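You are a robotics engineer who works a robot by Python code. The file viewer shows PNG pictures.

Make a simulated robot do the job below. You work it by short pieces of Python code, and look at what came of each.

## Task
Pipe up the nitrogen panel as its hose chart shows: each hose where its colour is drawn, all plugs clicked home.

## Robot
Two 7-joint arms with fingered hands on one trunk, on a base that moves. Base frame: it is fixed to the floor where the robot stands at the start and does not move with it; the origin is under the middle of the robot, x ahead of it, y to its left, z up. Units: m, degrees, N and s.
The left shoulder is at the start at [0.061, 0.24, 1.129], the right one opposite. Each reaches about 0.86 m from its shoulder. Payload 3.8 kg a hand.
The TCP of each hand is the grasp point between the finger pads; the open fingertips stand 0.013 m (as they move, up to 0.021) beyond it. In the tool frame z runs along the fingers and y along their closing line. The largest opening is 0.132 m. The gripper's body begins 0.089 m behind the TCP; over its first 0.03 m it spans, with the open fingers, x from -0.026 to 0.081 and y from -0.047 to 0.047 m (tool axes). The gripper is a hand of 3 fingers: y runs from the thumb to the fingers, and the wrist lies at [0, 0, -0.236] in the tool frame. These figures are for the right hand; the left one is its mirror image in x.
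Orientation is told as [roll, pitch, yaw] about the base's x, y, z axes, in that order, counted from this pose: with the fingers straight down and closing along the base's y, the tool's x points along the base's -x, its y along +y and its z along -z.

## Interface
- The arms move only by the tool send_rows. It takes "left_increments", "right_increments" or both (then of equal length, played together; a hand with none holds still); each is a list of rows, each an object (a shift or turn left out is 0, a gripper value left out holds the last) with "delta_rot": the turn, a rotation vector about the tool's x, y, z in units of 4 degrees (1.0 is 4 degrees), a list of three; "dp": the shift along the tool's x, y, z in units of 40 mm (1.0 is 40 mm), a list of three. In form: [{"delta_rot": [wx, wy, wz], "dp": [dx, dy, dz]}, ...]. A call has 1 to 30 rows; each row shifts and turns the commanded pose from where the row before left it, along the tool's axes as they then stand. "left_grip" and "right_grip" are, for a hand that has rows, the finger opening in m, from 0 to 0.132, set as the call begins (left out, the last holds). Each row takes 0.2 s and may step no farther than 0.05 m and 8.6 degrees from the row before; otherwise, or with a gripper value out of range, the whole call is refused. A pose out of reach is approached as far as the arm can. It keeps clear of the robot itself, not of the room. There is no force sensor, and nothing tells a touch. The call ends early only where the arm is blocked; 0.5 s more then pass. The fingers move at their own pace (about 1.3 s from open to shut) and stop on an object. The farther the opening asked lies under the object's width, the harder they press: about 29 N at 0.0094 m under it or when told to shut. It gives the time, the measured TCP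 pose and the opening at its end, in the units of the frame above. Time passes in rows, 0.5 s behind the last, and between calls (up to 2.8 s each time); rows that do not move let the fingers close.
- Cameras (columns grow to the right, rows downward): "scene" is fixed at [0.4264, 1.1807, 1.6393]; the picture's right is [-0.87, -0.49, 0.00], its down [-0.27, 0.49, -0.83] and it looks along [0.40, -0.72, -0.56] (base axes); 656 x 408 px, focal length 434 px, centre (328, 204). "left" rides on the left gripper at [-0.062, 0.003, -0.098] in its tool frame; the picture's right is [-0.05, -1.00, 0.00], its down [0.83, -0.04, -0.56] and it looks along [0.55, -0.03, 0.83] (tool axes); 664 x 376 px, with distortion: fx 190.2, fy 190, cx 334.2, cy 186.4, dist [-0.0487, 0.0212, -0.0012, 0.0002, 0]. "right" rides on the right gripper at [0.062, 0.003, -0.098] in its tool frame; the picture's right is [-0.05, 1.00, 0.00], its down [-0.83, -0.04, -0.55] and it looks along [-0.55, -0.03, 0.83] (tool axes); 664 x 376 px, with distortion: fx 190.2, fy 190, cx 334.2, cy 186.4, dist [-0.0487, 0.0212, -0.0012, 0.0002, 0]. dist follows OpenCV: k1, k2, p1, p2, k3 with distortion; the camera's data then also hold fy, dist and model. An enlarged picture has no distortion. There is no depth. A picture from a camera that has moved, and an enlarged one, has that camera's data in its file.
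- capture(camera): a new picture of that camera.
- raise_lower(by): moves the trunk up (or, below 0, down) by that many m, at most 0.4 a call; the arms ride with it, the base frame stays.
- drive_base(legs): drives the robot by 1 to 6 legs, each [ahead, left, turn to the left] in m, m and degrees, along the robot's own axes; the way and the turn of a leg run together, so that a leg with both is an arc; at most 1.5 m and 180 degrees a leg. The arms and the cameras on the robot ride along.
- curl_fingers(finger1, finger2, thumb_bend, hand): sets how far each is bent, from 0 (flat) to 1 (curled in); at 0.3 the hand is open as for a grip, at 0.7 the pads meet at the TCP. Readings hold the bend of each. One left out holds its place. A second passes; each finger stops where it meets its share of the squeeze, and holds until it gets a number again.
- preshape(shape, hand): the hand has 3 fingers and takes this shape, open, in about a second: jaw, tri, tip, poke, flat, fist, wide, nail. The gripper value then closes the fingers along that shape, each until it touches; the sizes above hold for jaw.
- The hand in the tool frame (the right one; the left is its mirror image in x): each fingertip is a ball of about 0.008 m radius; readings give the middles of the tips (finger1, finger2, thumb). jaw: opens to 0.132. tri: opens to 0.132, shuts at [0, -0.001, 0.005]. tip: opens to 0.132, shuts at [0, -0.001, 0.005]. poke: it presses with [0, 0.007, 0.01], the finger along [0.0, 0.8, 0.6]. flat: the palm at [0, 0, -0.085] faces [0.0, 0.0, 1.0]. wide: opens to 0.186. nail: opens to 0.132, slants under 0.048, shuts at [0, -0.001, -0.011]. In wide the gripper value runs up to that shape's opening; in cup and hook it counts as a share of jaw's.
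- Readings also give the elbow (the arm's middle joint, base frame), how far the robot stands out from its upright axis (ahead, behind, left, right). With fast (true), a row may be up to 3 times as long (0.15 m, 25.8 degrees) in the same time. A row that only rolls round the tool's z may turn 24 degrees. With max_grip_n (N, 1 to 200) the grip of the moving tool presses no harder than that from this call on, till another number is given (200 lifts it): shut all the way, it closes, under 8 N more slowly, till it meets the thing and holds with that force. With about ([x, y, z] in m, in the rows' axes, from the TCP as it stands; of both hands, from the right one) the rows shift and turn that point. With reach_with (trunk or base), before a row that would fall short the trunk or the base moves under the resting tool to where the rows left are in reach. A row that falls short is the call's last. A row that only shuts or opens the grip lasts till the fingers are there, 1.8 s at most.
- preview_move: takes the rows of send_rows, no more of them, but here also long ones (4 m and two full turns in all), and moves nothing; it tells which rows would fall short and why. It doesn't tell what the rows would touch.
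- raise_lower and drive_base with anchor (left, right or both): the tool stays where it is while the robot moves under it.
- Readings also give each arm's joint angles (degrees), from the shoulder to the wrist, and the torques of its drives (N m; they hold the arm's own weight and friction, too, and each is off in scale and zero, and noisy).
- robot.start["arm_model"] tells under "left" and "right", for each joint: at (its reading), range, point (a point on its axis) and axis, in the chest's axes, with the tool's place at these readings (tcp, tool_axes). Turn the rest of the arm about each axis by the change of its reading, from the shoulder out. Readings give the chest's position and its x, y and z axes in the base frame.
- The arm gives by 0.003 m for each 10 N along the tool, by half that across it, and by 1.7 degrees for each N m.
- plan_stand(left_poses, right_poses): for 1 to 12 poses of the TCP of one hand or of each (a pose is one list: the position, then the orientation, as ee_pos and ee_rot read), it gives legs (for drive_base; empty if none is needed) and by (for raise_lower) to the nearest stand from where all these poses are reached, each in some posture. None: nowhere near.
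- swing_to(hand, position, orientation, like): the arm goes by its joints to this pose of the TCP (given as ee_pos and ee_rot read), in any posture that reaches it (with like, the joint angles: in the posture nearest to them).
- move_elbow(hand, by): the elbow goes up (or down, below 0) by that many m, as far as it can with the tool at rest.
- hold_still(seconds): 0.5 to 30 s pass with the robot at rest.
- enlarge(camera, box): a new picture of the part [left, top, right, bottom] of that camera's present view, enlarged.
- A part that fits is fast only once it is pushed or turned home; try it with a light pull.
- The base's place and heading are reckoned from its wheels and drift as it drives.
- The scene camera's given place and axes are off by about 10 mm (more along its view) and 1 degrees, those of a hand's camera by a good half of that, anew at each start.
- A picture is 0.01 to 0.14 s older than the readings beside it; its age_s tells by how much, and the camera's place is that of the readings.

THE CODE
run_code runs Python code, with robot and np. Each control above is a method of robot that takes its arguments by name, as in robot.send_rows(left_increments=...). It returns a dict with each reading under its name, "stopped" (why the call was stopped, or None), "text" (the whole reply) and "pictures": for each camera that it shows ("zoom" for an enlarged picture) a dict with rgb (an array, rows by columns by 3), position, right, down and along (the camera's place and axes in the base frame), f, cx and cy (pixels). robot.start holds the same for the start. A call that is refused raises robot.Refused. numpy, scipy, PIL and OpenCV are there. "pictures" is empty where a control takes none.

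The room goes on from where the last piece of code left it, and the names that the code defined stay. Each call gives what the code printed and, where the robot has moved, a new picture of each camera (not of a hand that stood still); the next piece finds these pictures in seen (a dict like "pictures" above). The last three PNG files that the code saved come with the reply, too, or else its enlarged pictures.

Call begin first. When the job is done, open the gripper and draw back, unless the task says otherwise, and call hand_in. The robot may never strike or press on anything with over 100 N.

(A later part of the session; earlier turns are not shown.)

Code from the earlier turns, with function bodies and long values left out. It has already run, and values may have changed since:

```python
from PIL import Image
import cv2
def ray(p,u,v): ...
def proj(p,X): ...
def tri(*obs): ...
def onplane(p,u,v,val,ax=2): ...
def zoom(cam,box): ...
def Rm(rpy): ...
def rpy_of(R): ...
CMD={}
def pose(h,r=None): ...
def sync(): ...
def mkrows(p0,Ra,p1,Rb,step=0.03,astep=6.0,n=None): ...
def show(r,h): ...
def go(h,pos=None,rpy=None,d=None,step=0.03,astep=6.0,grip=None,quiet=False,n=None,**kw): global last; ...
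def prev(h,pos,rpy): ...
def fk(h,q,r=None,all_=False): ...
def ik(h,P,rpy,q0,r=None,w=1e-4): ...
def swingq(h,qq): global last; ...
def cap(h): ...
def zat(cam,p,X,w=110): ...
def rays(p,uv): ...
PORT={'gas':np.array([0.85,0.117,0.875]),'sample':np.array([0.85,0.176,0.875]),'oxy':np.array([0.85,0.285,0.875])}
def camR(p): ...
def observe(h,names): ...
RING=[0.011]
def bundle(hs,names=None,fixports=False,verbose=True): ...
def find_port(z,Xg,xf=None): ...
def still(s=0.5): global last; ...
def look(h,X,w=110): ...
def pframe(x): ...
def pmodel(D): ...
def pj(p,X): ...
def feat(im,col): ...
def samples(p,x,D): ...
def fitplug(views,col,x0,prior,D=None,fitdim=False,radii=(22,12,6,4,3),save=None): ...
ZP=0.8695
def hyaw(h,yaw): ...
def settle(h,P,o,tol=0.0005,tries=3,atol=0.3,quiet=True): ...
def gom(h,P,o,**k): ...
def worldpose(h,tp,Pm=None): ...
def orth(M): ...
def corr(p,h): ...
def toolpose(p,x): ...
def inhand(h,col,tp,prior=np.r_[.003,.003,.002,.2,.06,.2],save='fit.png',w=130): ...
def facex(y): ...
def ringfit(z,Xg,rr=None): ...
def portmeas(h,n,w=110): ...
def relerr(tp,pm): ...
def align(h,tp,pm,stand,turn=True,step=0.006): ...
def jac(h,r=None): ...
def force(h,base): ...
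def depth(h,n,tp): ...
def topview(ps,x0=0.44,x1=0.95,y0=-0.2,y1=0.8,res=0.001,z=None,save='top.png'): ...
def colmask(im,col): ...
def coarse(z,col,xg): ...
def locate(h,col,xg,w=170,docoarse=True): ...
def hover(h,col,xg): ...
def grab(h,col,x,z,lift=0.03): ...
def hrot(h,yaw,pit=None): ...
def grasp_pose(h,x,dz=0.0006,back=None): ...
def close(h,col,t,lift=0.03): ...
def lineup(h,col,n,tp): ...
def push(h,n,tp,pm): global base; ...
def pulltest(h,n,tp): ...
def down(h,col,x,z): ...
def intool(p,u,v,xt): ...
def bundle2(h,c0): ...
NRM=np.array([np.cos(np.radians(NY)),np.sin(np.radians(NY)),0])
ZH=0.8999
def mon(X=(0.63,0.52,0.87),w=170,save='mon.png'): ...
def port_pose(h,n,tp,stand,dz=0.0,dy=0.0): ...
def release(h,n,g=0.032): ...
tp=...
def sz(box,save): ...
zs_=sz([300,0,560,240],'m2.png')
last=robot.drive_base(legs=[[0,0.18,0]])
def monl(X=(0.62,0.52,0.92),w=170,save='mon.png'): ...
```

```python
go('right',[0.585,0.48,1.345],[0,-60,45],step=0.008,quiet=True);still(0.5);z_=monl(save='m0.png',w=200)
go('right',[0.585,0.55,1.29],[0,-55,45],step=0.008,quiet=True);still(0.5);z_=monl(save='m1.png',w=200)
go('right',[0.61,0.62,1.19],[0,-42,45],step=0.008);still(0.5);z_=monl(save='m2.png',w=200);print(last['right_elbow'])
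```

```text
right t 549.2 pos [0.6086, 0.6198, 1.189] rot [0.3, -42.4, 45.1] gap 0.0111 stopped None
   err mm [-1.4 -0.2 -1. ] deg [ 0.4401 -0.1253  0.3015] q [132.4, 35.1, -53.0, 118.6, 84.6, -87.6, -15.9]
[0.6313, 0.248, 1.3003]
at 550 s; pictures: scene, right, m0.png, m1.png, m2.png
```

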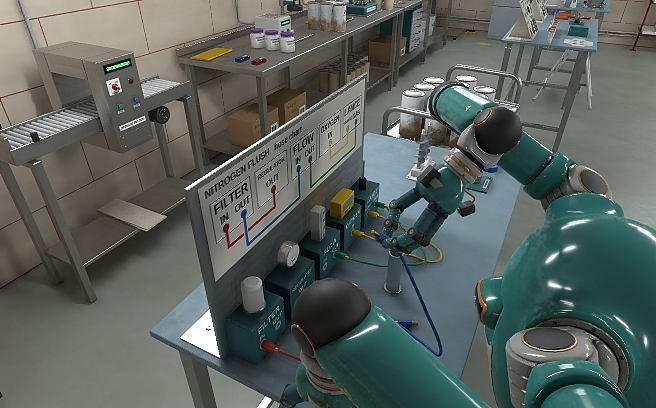

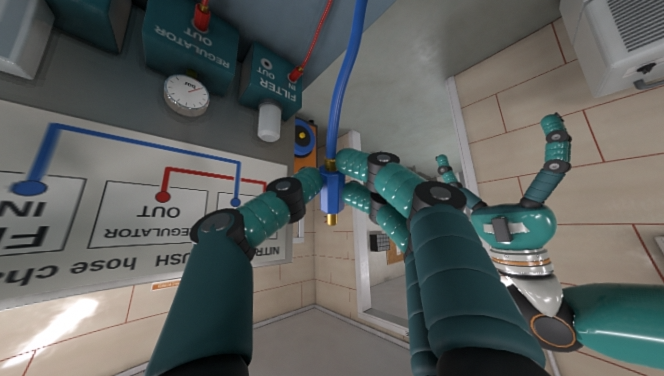

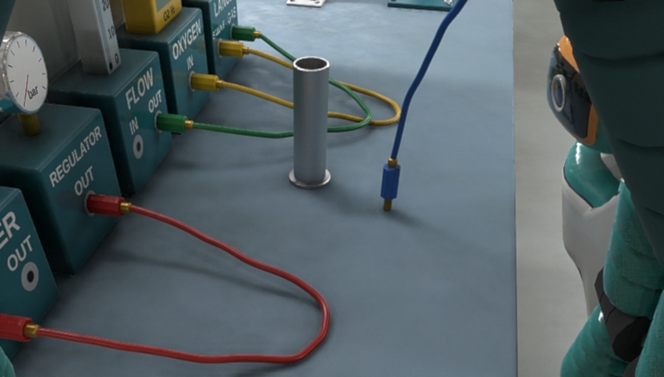

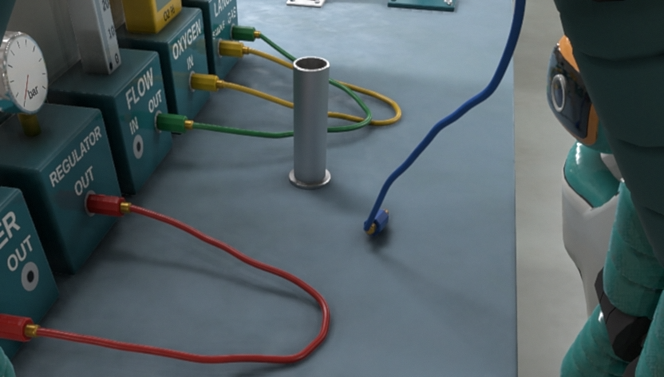

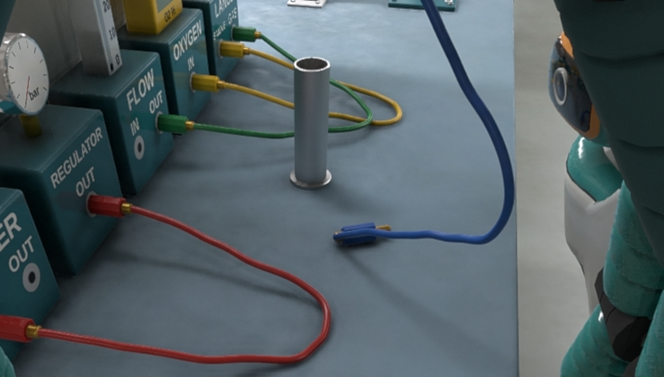

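```python
LEAN=-13
P,o=port_pose('right','filout',tp,0.035,0.02);print(P,o)
go('right',[0.69,0.68,1.07],[8,-22,25],step=0.008,quiet=True);still(0.3);z_=monl(save='m0.png',w=200)
prev('right',P,o);prev('right',*port_pose('right','filout',tp,-0.026))
go('right',[0.745,0.67,0.97],[14,-6,10],step=0.008);still(0.3);z_=monl(save='m1.png',w=200);print(last['right_elbow'])
```

```text
[0.7544 0.6582 0.9266] [15.5153 -1.4632  2.9321]
Traceback (most recent call last):
  File "code88", line 4, in <module>
    go('right',[0.69,0.68,1.07],[8,-22,25],step=0.008,quiet=True);still(0.3);z_=monl(save='m0.png',w=200)
                                                                  ~~~~~^^^^^
  File "code19", line 8, in still
    last=robot.hold_still(seconds=s)
Refused: 0.3 is not a number from 0.5 to 30
at 555 s; pictures: scene, right
```

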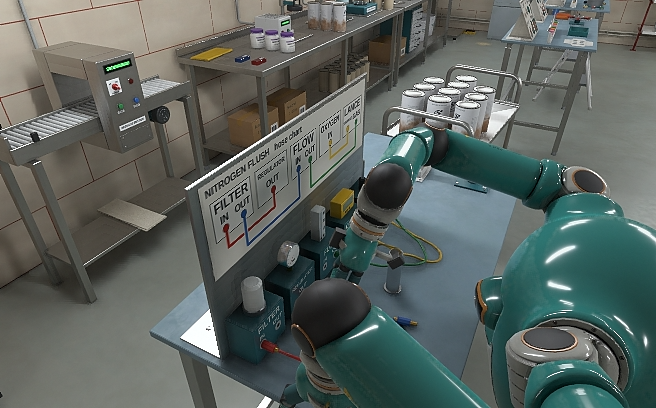

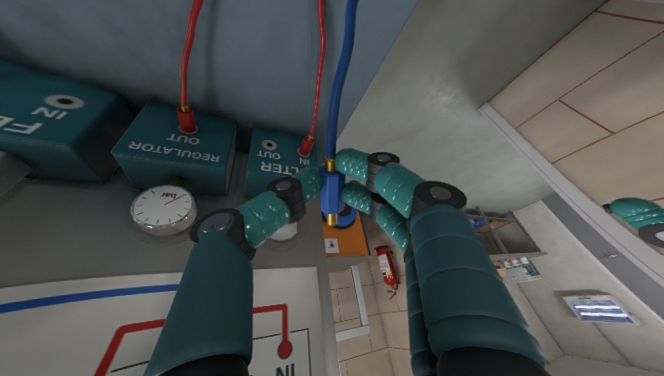

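```python
z_=monl(save='m0.png',w=200)
prev('right',P,o);prev('right',*port_pose('right','filout',tp,-0.026))
go('right',[0.745,0.665,0.965],[14,-4,6],step=0.008);still(0.5);z_=monl(save='m1.png',w=200);print(last['right_elbow'])
def reloc(h,n):
    z=look(h,PORT[n],130);f=find_port(z,PORT[n])
    if f is None: print('not found');return None
    c,r,N,res=ringfit(z,f[0]);o=z['position'];d=c-o;t=np.array([RING[0]/r,(ZH-o[2])/d[2]]);X=o+d*t.mean()
    print(n,'shift mm',((X-PORT[n])*1e3).round(1),'range',(t-1)*np.linalg.norm(d)*1e3,N);Image.fromarray(z['rgb']).save('fit.png');return X
X=reloc('right','filout')
```

```text
every row is in reach
right fingertips at the last pose, as now bent (base frame): [[0.741, 0.667, 0.922], [0.765, 0.67, 0.923], [0.754, 0.644, 0.918]]
every row is in reach
right fingertips at the last pose, as now bent (base frame): [[0.802, 0.668, 0.902], [0.826, 0.671, 0.903], [0.815, 0.645, 0.898]]
right t 558.1 pos [0.7445, 0.6651, 0.9635] rot [13.8, -3.9, 6.0] gap 0.0111 stopped None
   err mm [-0.5  0.1 -1.5] deg [-0.2089  0.0786 -0.0138] q [113.6, 17.2, -67.2, 74.2, 90.2, -82.7, -14.8]
[0.6613, 0.3195, 1.1564]
not found
at 559 s; pictures: scene, right, m0.png, m1.png
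```

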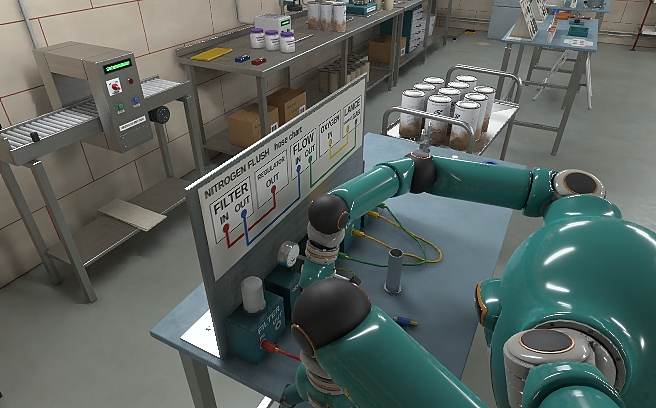

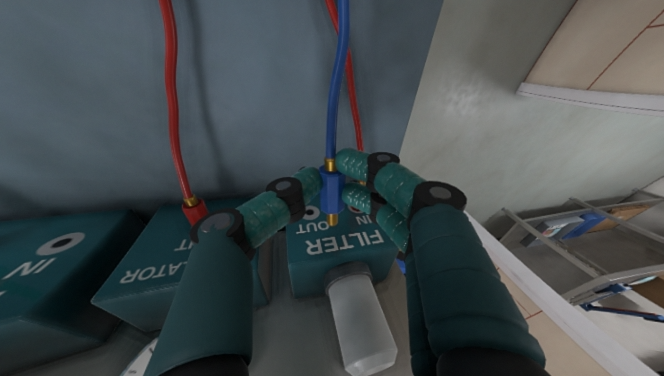

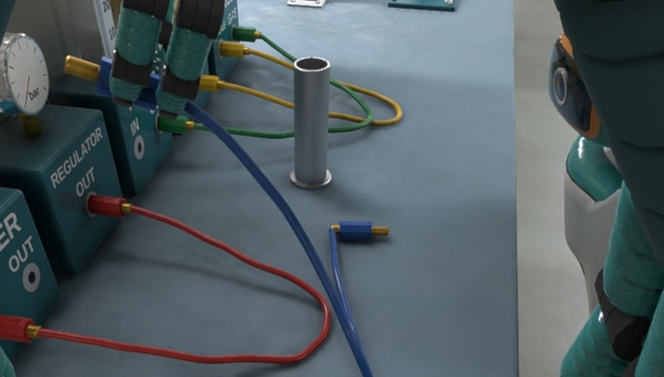

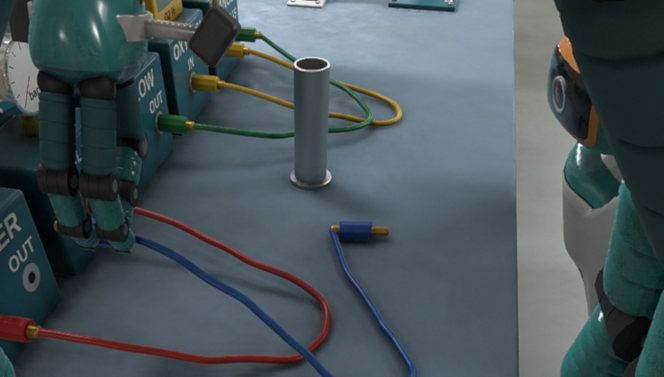

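```python
P,o=port_pose('right','filout',tp,0.035,0.004);go('right',P,o,step=0.008);still(0.5)
X=reloc('right','filout');print(last['right_elbow'])
Xf=reloc('right','fin')
```

```text
right t 560.4 pos [0.7524, 0.6568, 0.9079] rot [15.8, -1.5, 3.2] gap 0.0111 stopped None
   err mm [-1.9903 -1.3745 -2.6927] deg [ 0.2862 -0.0215  0.2752] q [107.6, 17.6, -69.7, 73.8, 88.4, -77.4, -14.7]
filout shift mm [ 0.9 -0.9  0.3] range [0.6718 1.6636] 120
[0.6662, 0.3055, 1.1228]
not found
at 561 s; pictures: scene, right, fit.png
```

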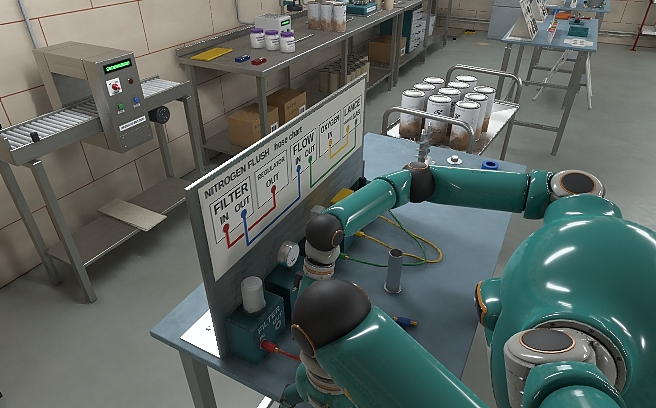

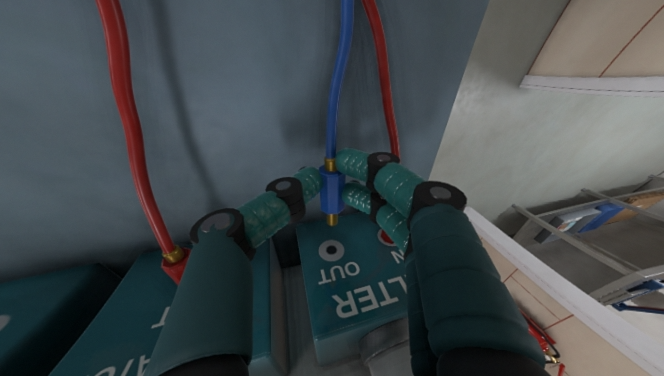

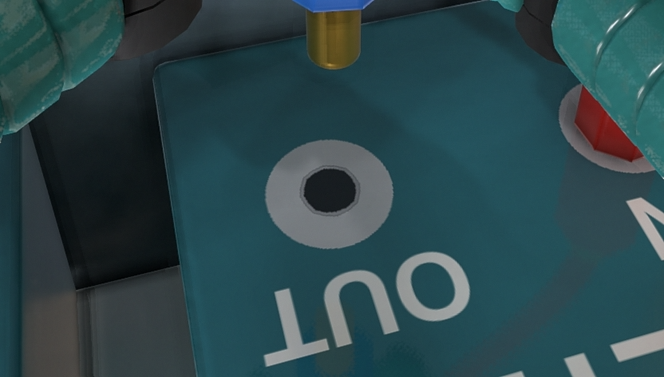

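```python
tp,pm=lineup('right','blue','filout',tp);print(last['right_elbow'])
```

```text
fit blue front [0.7899 0.6594 0.8983] ypr [ 0.7  0.4 12. ] sd [0.36 0.1  0.32] [0.2 0.5 1.6] n 104 med px 0.26 {}
   in tool mm [-25.   -2.9   6.6] axis [-0.999 -0.048  0.007]  cam-tool vs reading [-1.   0.2  0.8] vs cmd [-2.6  0.6 -1.8]
port filout [0.8289 0.6584 0.8999] range est mm [ 0.  -1.3 -0.7] n 120 res 0.025
   tip rel. port mm [-23.    1.4  -1.5] yaw,pitch [0.1 0.4]
right t 562.9 pos [0.7788, 0.6579, 0.9058] rot [15.8, -1.4, 3.2] gap 0.0111 stopped None
   err mm [-1.5641  0.8643 -2.2887] deg [0.2808 0.0783 0.275 ] q [107.8, 15.6, -69.1, 66.0, 89.0, -77.7, -20.7]
port filout [0.83   0.6587 0.9004] range est mm [0.  0.6 1.4] n 105 res 0.026
   tip rel. port mm [-9.7  0.8 -0.7] yaw,pitch [-0.   0.4]
right t 564.4 pos [0.7869, 0.6574, 0.9059] rot [15.7, -1.5, 3.2] gap 0.0111 stopped None
   err mm [-0.1491  1.0869 -2.8644] deg [ 0.1863 -0.0269  0.2726] q [107.9, 15.3, -68.8, 64.3, 89.2, -77.9, -22.2]
port filout [0.8298 0.6582 0.8999] range est mm [0.  0.6 0.4] n 105 res 0.025
   tip rel. port mm [-2.6 -0.7 -0.3] yaw,pitch [-0.   0.4]
[0.6609, 0.3194, 1.1211]
at 565 s; pictures: scene, right, fit.png
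```

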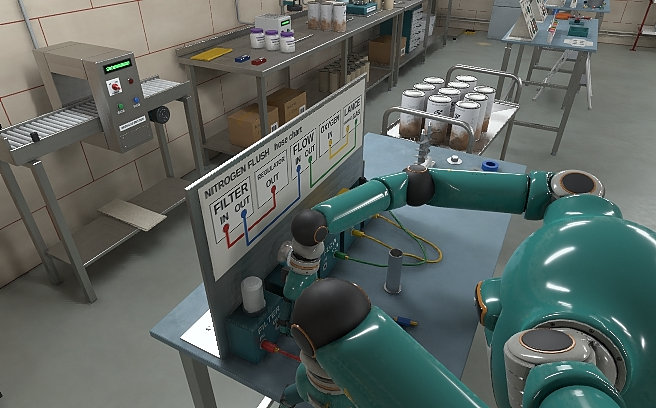

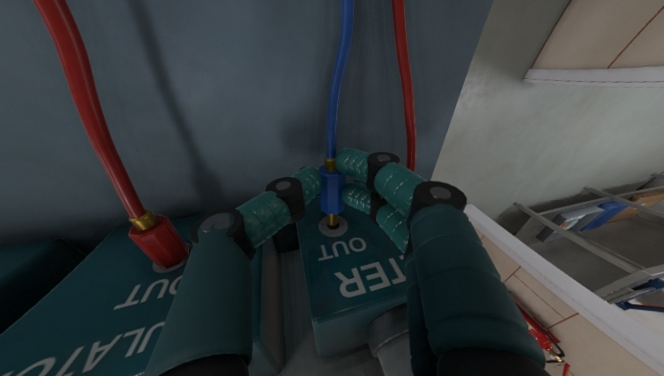

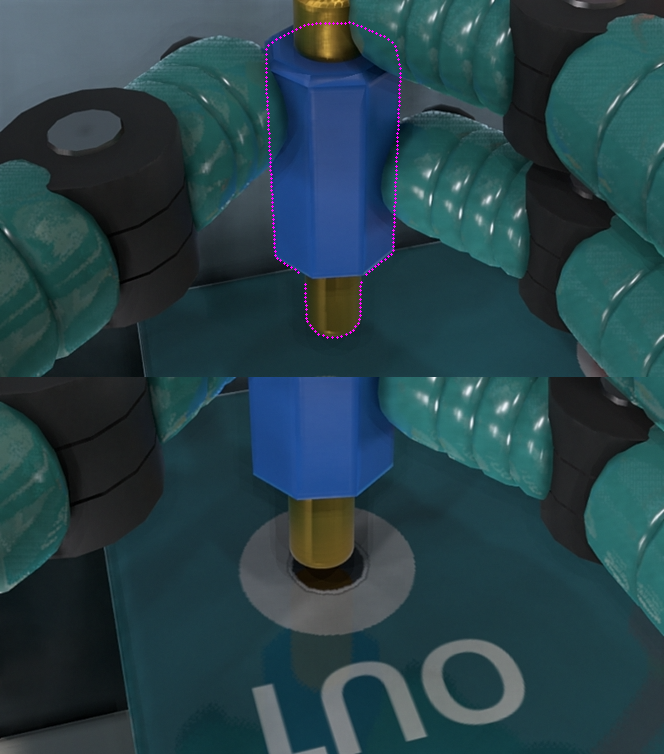

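```python
ok=push('right','filout',tp,pm)
Image.fromarray(depth('right','filout',tp)[1]['rgb']).save('m0.png')
z_=monl((0.82,0.64,0.97),120)
```

```text
tip rel. port mm [-2.6 -0.7 -0.3] yaw,pitch [-0.   0.4]
  cmd depth 2.4 x 0.7918 gap 13.6 F [0.9 0.6]
  cmd depth 5.4 x 0.794 gap 11.0 F [2.1 0.1]
  cmd depth 8.4 x 0.7949 gap 9.2 F [4.3 2.5]
  cmd depth 9.9 x 0.7978 gap 7.0 F [3.4 2.1]
  cmd depth 11.4 x 0.799 gap 6.4 F [3.3 2.1]
  cmd depth 12.9 x 0.7997 gap 5.3 F [4.4 3. ]
  cmd depth 14.4 x 0.8002 gap 4.9 F [6.9 4. ]
  cmd depth 15.9 x 0.8015 gap 4.6 F [8.7 4.7]
  cmd depth 17.4 x 0.8013 gap 4.0 F [10.2  4. ]
  cmd depth 18.9 x 0.8009 gap 2.9 F [11.6  4.9]
  cmd depth 20.4 x 0.805 gap 0.4 F [10.5  4.6]
  cmd depth 21.9 x 0.8069 gap -1.4 F [10.5  4.1]
  cmd depth 23.4 x 0.807 gap -1.2 F [12.6  6.3]
  cmd depth 24.9 x 0.8072 gap -1.4 F [15.4  7.8]
  cmd depth 26.4 x 0.8073 gap -1.5 F [17.6  8.4]
  cmd depth 27.9 x 0.8058 gap -1.7 F [20.5 10.4]
at 572 s; pictures: scene, right, m0.png, mon.png
```

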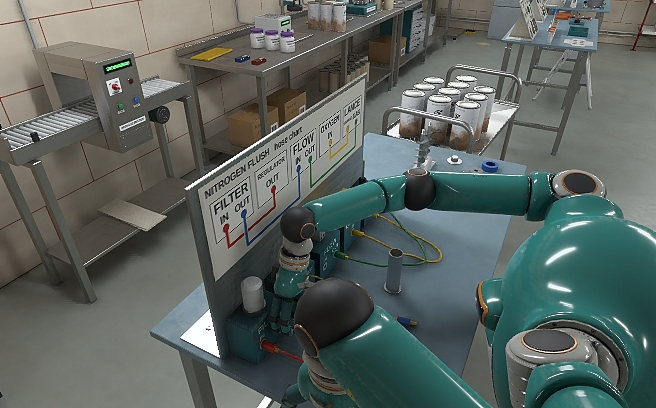

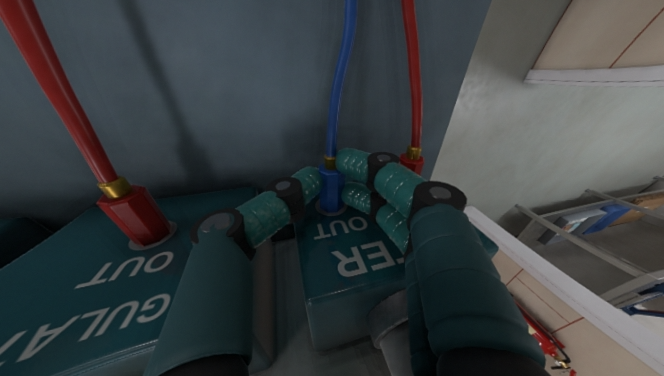

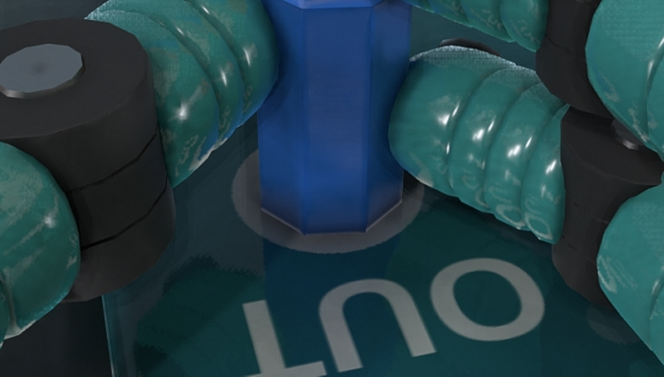

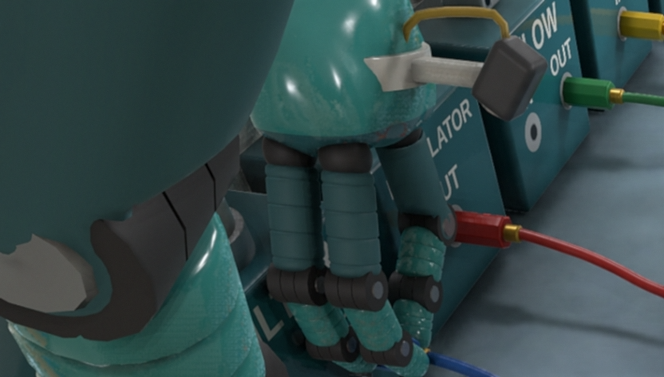

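```python
pulltest('right','filout',tp);z_=release('right','filout',0.030)
go('right',[0.74,0.62,1.03],[5,0,0],quiet=True)
go('right',[0.63,0.54,1.06],[0,10,0],grip=0.12);still(0.8);print(last['right_elbow'])
pv=corr(cap('right'),'right');topview(pv,y1=0.85,y0=0.2,x0=0.40)
```

```text
pull [-4.1 -4.1] x 0.8057 gap -0.9
rest [ 3.8 -0.7] x 0.8061
open 0.0293 [-0.1 -0. ]
right t 583.2 pos [0.6308, 0.5373, 1.0595] rot [0.1, 10.1, -0.2] gap 0.1194 stopped None
   err mm [ 0.8 -2.7 -0.5] deg [ 0.0986  0.0998 -0.2175] q [120.2, 32.4, -63.3, 95.8, 115.1, -100.7, 5.2]
[0.6586, 0.2472, 1.2261]
at 584 s; pictures: scene, right, rel.png, top.png
```

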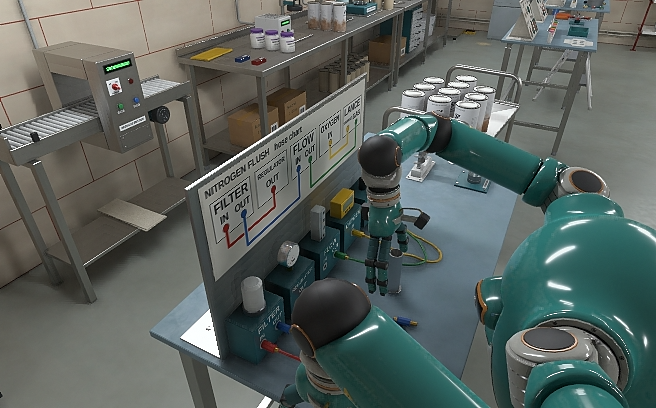

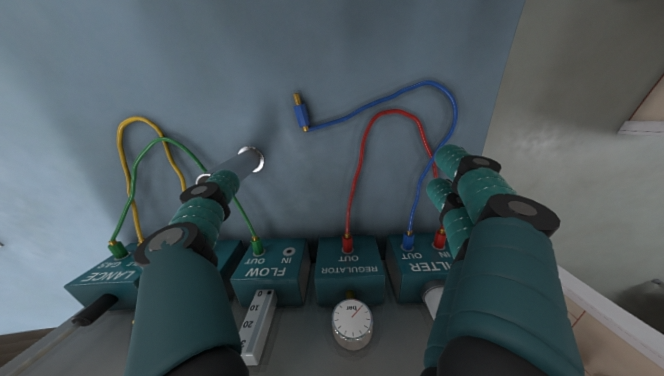

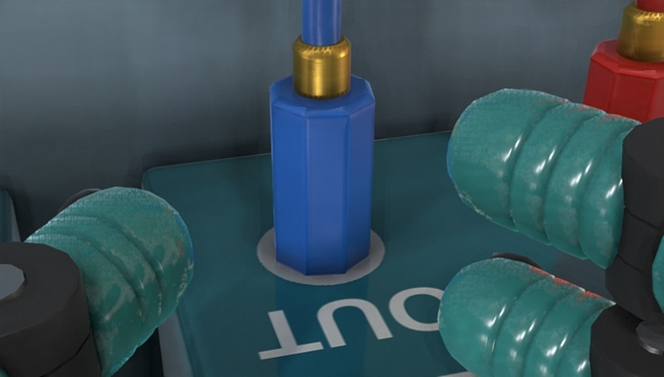

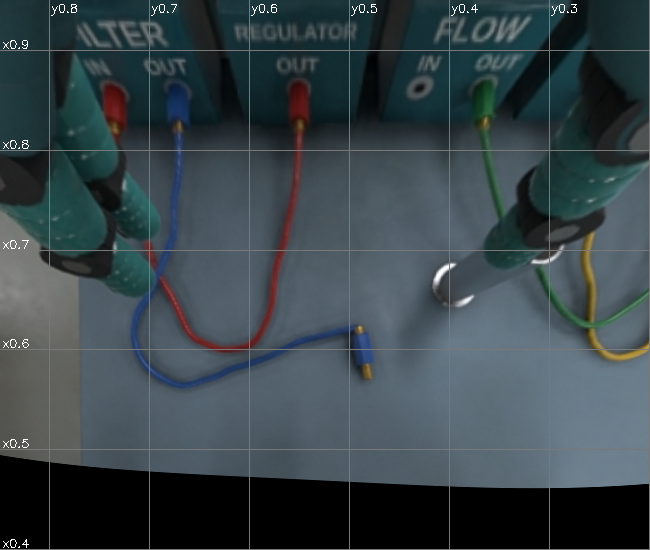

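```python
xb=np.r_[0.586,0.484,ZP,np.radians(-171),0,0]
go('right',[0.615,0.50,1.03],[0,0,-85],grip=0.034);print([l for l in last['text'].split('\n') if 'allow' in l],last['right_elbow'])
P,o=grasp_pose('right',xb);prev('right',P+[0,0,0.13],o);prev('right',P,o)
print(ik('right',P,o,last['right_joint angles']))
```

```text
right t 587.3 pos [0.6139, 0.4986, 1.0269] rot [-0.3, 0.1, -85.1] gap 0.0339 stopped None
   err mm [-1.1 -1.4 -3.1] deg [ 0.0737  0.3075 -0.0997] q [128.9, 43.0, -76.3, 114.4, 113.5, -85.9, 94.6]
["right joints allow a turn about the tool's z of: [100.0, -270.0]"] [0.6386, 0.1997, 1.2726]
every row is in reach
right fingertips at the last pose, as now bent (base frame): [[0.623, 0.463, 0.998], [0.599, 0.46, 0.999], [0.603, 0.512, 0.998]]
every row is in reach
right fingertips at the last pose, as now bent (base frame): [[0.623, 0.463, 0.868], [0.599, 0.459, 0.869], [0.603, 0.512, 0.868]]
(array([ 149.4602,   26.513 , -123.7773,  117.9958,  121.9652,  -39.88  ,  172.    ]), np.float64(0.00019418760189579483))
at 587 s; pictures: scene, right
```

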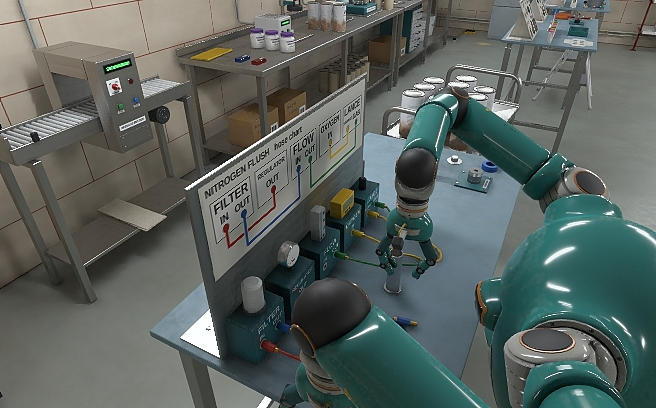

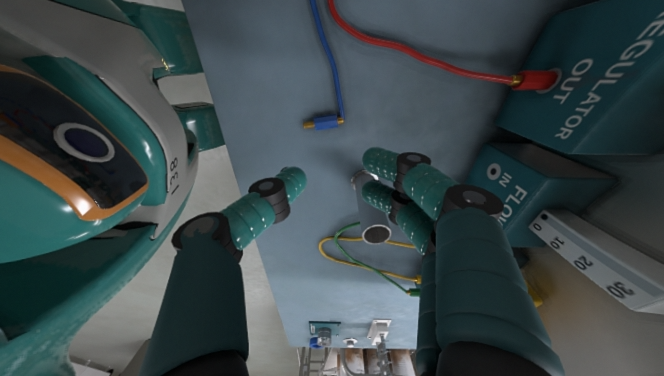

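```python
last=robot.move_elbow(hand='right',by=0.10);print(last['stopped'],last['right_elbow'],last['right_joint angles']);CMD['right']=pose('right')
go('right',P+[0,0.012,0.135],o,step=0.01,astep=4);print(last['right_elbow'])
go('right',P+[0,0.012,0.06],o,step=0.008);still(0.5);print(last['right_elbow'])
z_=monl((0.63,0.46,0.93),130)
xb,zb=locate('right','blue',xb,170,False)
```

```text
None [0.5766, 0.2201, 1.3738] [152.5, 42.9, -104.1, 114.4, 129.5, -65.0, 81.3]
right t 593.5 pos [0.6077, 0.5001, 1.0078] rot [2.6, -2.1, -171.1] gap 0.034 stopped None
   err mm [-0.1534  0.44   -1.793 ] deg [-0.1143  0.0832 -0.0964] q [157.8, 37.3, -112.2, 113.4, 135.8, -60.1, 163.2]
[0.5584, 0.2566, 1.3894]
right t 595.9 pos [0.6093, 0.5002, 0.9358] rot [2.6, -2.1, -171.0] gap 0.034 stopped None
   err mm [1.4466 0.54   1.207 ] deg [-0.1143  0.0831  0.0036] q [152.3, 31.7, -116.7, 116.1, 128.0, -50.1, 168.4]
[0.5869, 0.2811, 1.3642]
fit blue front [0.5884 0.4869 0.8693] ypr [-169.1   -0.3  -36.8] sd [0.28 0.11 0.39] [0.3 0.8 1.6] n 105 med px 0.28 {}
at 596 s; pictures: scene, right, mon.png, fit.png
```

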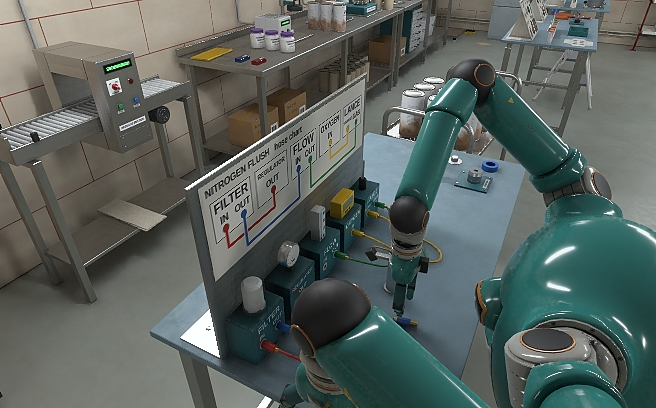

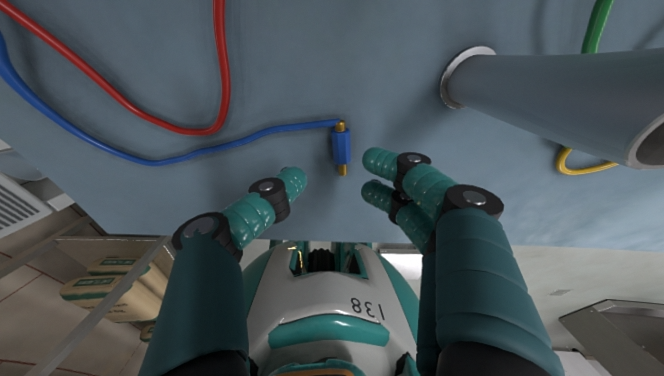

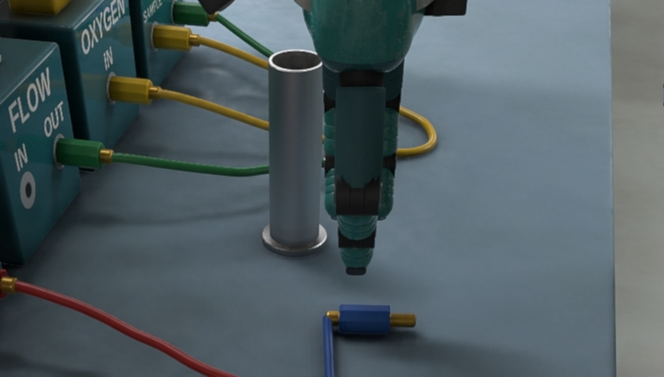

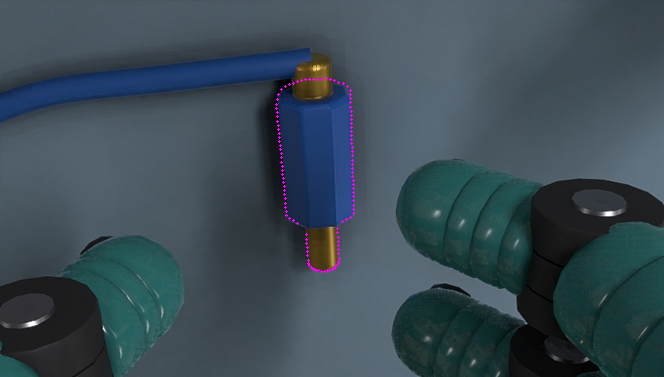

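```python
xb[5]=0;P,o=grasp_pose('right',xb)
gom('right',P+[0,0,0.024],o,step=0.008,grip=0.031);still(0.5)
xb,zb=locate('right','blue',xb,140,False);xb[5]=0
t=down('right','blue',xb,zb)
if t is not None: tp=close('right','blue',t)
```

```text
right t 597.7 pos [0.6096, 0.492, 0.8981] rot [2.5, -1.5, -169.3] gap 0.0319 stopped None
   err mm [1.0876 1.3252 0.914 ] deg [-0.0036 -0.5095 -0.41  ] q [150.9, 29.1, -121.1, 118.0, 123.5, -43.7, 169.4]
fit blue front [0.5872 0.4876 0.8697] ypr [-168.9   -0.4    0.3] sd [0.24 0.09 0.31] [0.2 0.5 1.7] n 141 med px 0.65 {}
fit blue front [0.5882 0.4874 0.8692] ypr [-169.1    0.1    1.1] sd [0.28 0.09 0.27] [0.2 0.5 1.4] n 142 med px 0.29 {}
last step mm [ 1.2  1.1 -2.7]
   [1.9 0.6 1.4] Fz -2.5
   [2.  0.7 1.3] Fz -1.2
   [1.1 1.9 0.1] Fz -2.2
   [1.3 2.  0.3] Fz -5.9
fit blue front [0.5892 0.4861 0.8695] ypr [-168.8   -0.1    0.3] sd [0.28 0.09 0.26] [0.2 0.5 1.3] n 146 med px 0.43 {}
before closing, in tool [-22.8   0.8   6.2]
0.0117 [[0.0125, 0.0123, 0.0055], [-0.012, 0.0131, 0.0052], [0.0, -0.0145, 0.0033]]
gap 0.0118 [[0.0119, 0.0108, 0.0043], [-0.012, 0.0131, 0.0052], [0.0, -0.0145, 0.0033]]
fit blue front [0.5859 0.4901 0.8969] ypr [-175.9    0.4   -2. ] sd [0.3  0.09 0.32] [0.2 0.5 1.2] n 111 med px 0.25 {}
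   in tool mm [-24.5  -3.2   6.9] axis [-0.992 -0.125  0.023]  cam-tool vs reading [-0.7  0.2  0.2] vs cmd [ 0.9 -0.5  1. ]
at 605 s; pictures: scene, right, fit.png
```

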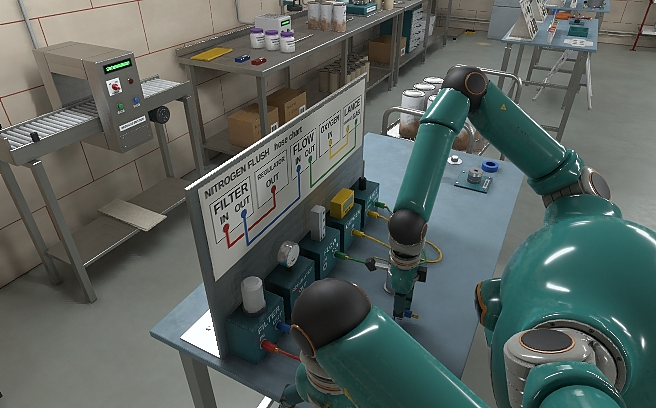

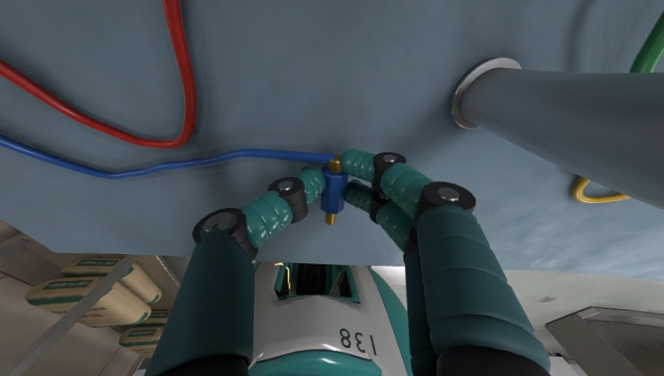

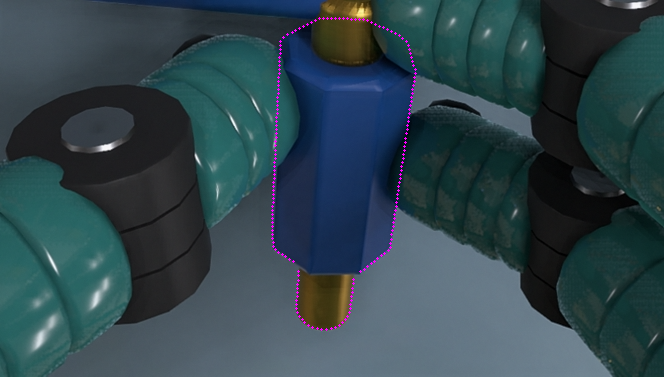

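```python
go('right',[0.61,0.515,1.01],step=0.01,quiet=True)
go('right',[0.65,0.53,1.02],[2.5,-2,-85],step=0.012,astep=5,quiet=True);z_=monl(save='m0.png',w=200)
LEAN=14
P,o=port_pose('right','fin',tp,0.035,0.075,0.04);print(P,o)
go('right',P,o,step=0.012,astep=5);print(last['right_elbow'])
P,o=port_pose('right','fin',tp,0.028,0.004)
go('right',P,o,step=0.008);still(0.5);z_=monl(save='m1.png',w=200)
X=reloc('right','fin')
```

```text
[0.7557 0.4855 0.9811] [-11.3676   0.1273   7.9736]
right t 616.0 pos [0.7554, 0.486, 0.9824] rot [-11.2, 0.0, 7.6] gap 0.0117 stopped None
   err mm [-0.326   0.5184  1.2816] deg [ 0.1833 -0.1034 -0.3738] q [127.7, 33.2, -90.4, 84.6, 107.3, -91.1, -21.8]
[0.647, 0.2538, 1.2552]
right t 618.6 pos [0.7626, 0.4455, 0.9109] rot [-11.5, 0.1, 7.6] gap 0.0117 stopped None
   err mm [-0.6002 -0.0675  0.7816] deg [-0.1275 -0.045  -0.3734] q [121.1, 37.4, -94.6, 90.8, 101.1, -84.3, -21.0]
fin shift mm [-1.2 -0.6  0.3] range [-1.9647 -1.0167] 120
at 619 s; pictures: scene, right, m0.png, m1.png, fit.png
```

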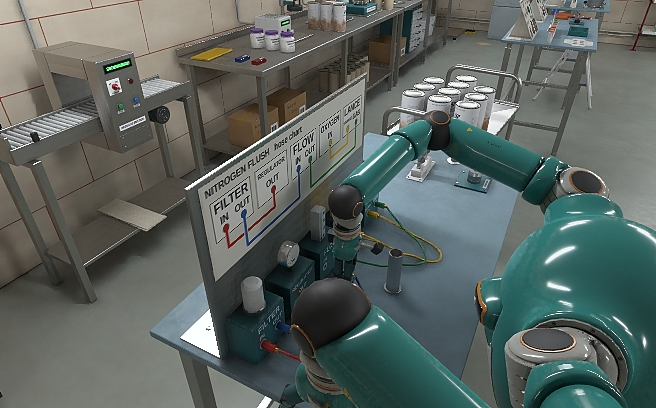

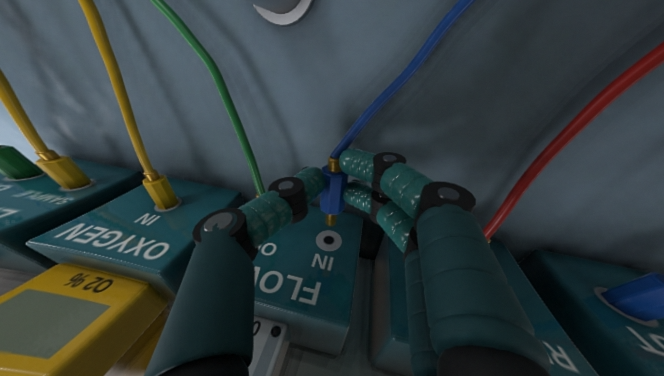

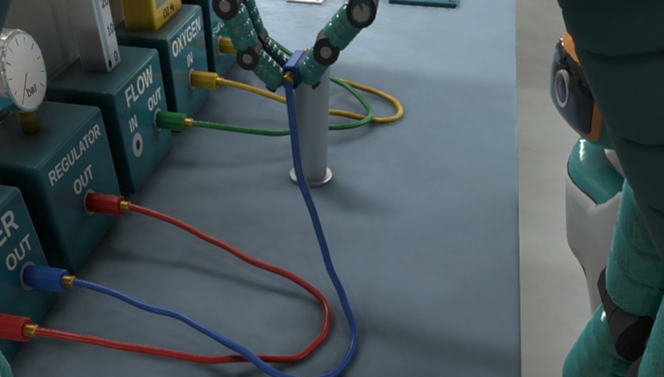

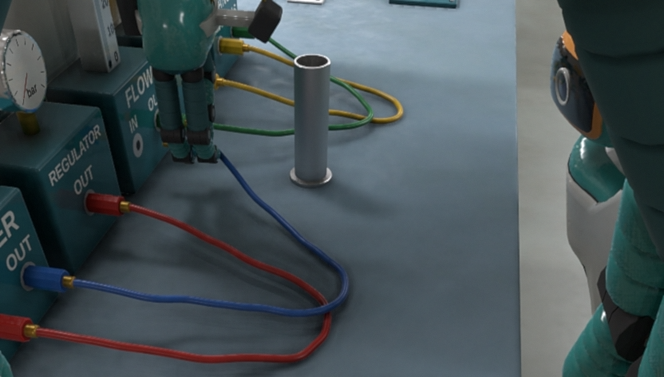

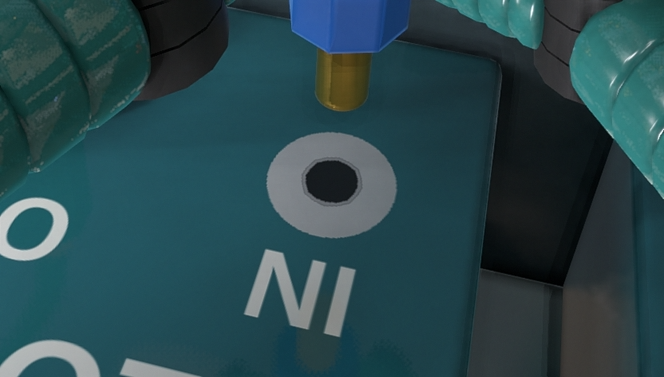

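```python
tp,pm=lineup('right','blue','fin',tp)
```

```text
fit blue front [0.7936 0.4438 0.9012] ypr [  1.4   1.1 -14.4] sd [0.39 0.07 0.36] [0.2 0.6 1.4] n 110 med px 0.46 {}
   in tool mm [-25.6  -3.    6.9] axis [-0.994 -0.113  0.006]  cam-tool vs reading [-0.1  0.  -0.3] vs cmd [-1.5 -1.   1.2]
port fin [0.8318 0.4439 0.9004] range est mm [ 0.  -1.   0.6] n 120 res 0.031
   tip rel. port mm [-22.2   0.6   1.1] yaw,pitch [0.7 1.1]
right t 621.1 pos [0.7815, 0.4457, 0.9056] rot [-11.2, 1.2, 7.3] gap 0.0117 stopped None
   err mm [-0.0453 -0.0542 -0.2097] deg [ 0.0372 -0.0119  0.0663] q [119.8, 35.6, -94.3, 84.8, 101.5, -85.2, -25.1]
port fin [0.8318 0.4449 0.8997] range est mm [ 0.  -0.3 -0.6] n 105 res 0.028
   tip rel. port mm [-8.7  1.  -0.9] yaw,pitch [0.2 0. ]
right t 622.1 pos [0.7873, 0.4451, 0.9054] rot [-11.1, 0.9, 7.2] gap 0.0117 stopped None
   err mm [ 0.0415  0.2897 -1.274 ] deg [ 0.174  -0.297  -0.0354] q [119.7, 35.6, -94.3, 83.6, 101.5, -85.4, -26.2]
port fin [0.8316 0.4445 0.9007] range est mm [ 0.  -1.5  0.6] n 105 res 0.029
   tip rel. port mm [-4.1 -0.4  0.8] yaw,pitch [ 0.2 -0. ]
at 623 s; pictures: scene, right, fit.png
```

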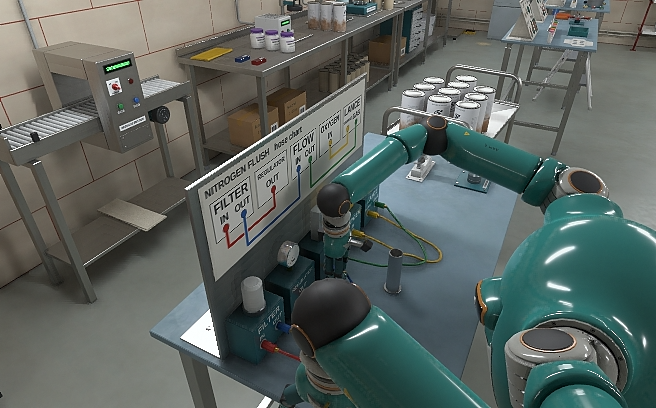

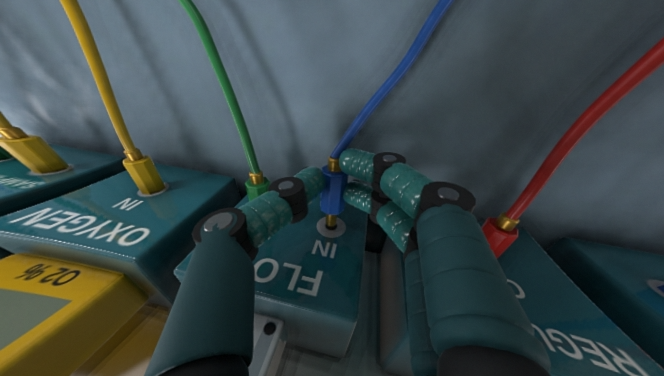

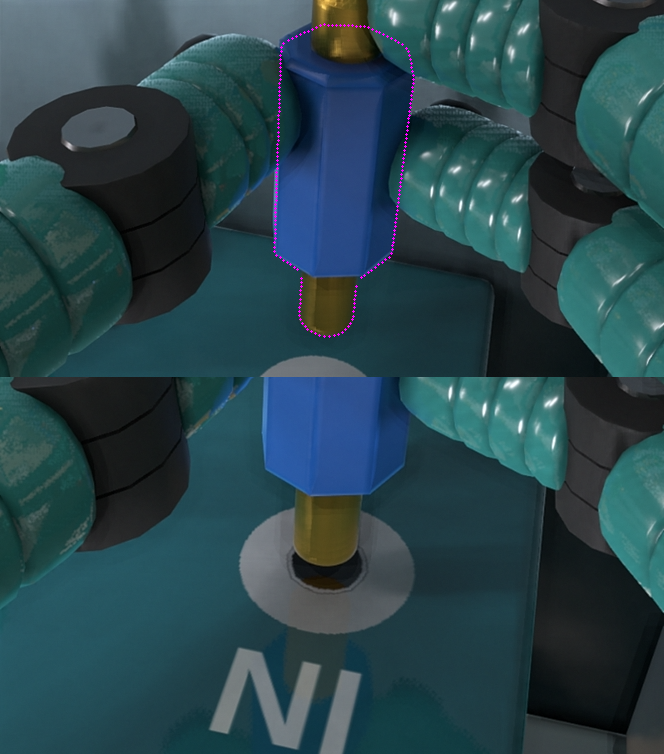

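```python
ok=push('right','fin',tp,pm)
Image.fromarray(depth('right','fin',tp)[1]['rgb']).save('m0.png')
zs_=sz([285,190,395,280],'m1.png')
```

```text
tip rel. port mm [-4.1 -0.4  0.8] yaw,pitch [ 0.2 -0. ]
  cmd depth 0.9 x 0.7926 gap 13.9 F [ 0.8 -0.2]
  cmd depth 3.9 x 0.7948 gap 11.3 F [1.2 0.4]
  cmd depth 6.9 x 0.7974 gap 10.1 F [3.8 1.2]
  cmd depth 9.9 x 0.7995 gap 6.2 F [3.9 1.6]
  cmd depth 11.4 x 0.802 gap 5.1 F [4.1 0.6]
  cmd depth 12.9 x 0.8012 gap 4.9 F [6.  1.9]
  cmd depth 14.4 x 0.8025 gap 3.7 F [8.5 2.5]
  cmd depth 15.9 x 0.8029 gap 3.7 F [10.1  3.5]
  cmd depth 17.4 x 0.8041 gap 2.8 F [11.5  4.6]
  cmd depth 18.9 x 0.8052 gap 2.5 F [13.5  5. ]
  cmd depth 20.4 x 0.8072 gap -0.1 F [10.5  4.1]
  cmd depth 21.9 x 0.8076 gap -1.5 F [12.7  5.5]
  cmd depth 23.4 x 0.8077 gap -1.6 F [13.   4.1]
  cmd depth 24.9 x 0.808 gap -2.0 F [17.7  6.1]
  cmd depth 26.4 x 0.8081 gap -2.0 F [19.9  6.6]
at 630 s; pictures: scene, right, m0.png, m1.png
```

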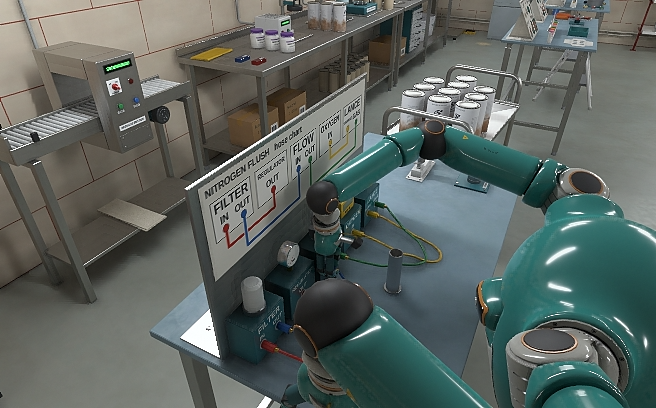

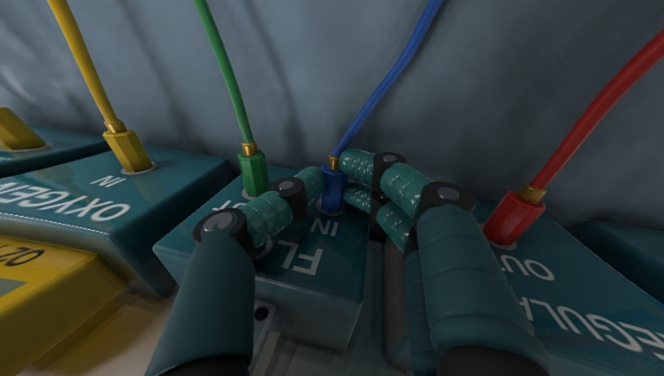

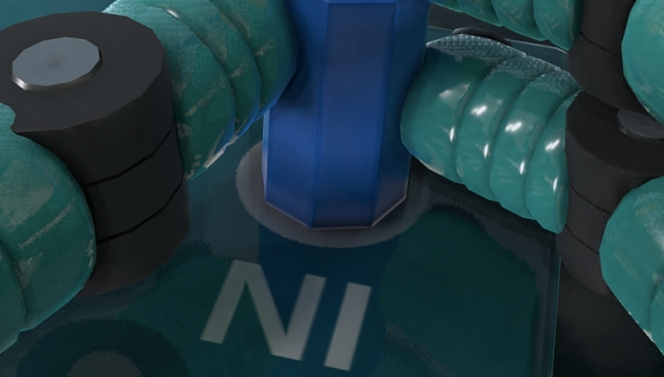

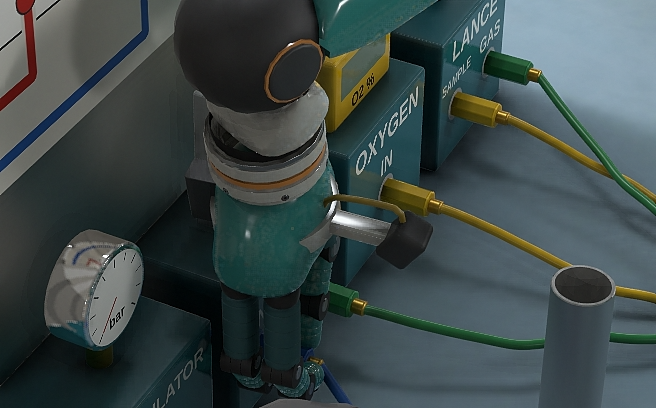

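```python
pulltest('right','fin',tp);z_=release('right','fin',0.030)
go('right',[0.77,0.46,1.03],[0,0,0],quiet=True,step=0.015)
ims=[]
for y,ns in((0.66,['filin','filout']),(0.50,['reg','fin']),(0.335,['fout','oxy']),(0.147,['sample','gas'])):
    if not go('right',[0.77,y,1.02],[0,8,0],quiet=True,grip=0.13): break
    still(0.5)
    for n in ns:
        z=look('right',PORT[n]-NRM*0.008,110);im=np.ascontiguousarray(z['rgb'][::-1,::-1][40:340,166:498]);im=np.clip(im*1.3,0,255).astype(np.uint8)
        cv2.putText(im,n,(5,290),0,0.7,(255,255,255),2);ims.append(im)
Image.fromarray(np.concatenate([np.concatenate(ims[:4],1),np.concatenate(ims[4:],1)],0)).save('all.png')
```

```text
pull [-4.3 -3.1] x 0.8064 gap -1.2
rest [2.1 1.8] x 0.8068
open 0.0313 [0.2 0.3]
at 649 s; pictures: scene, right, rel.png, all.png
```

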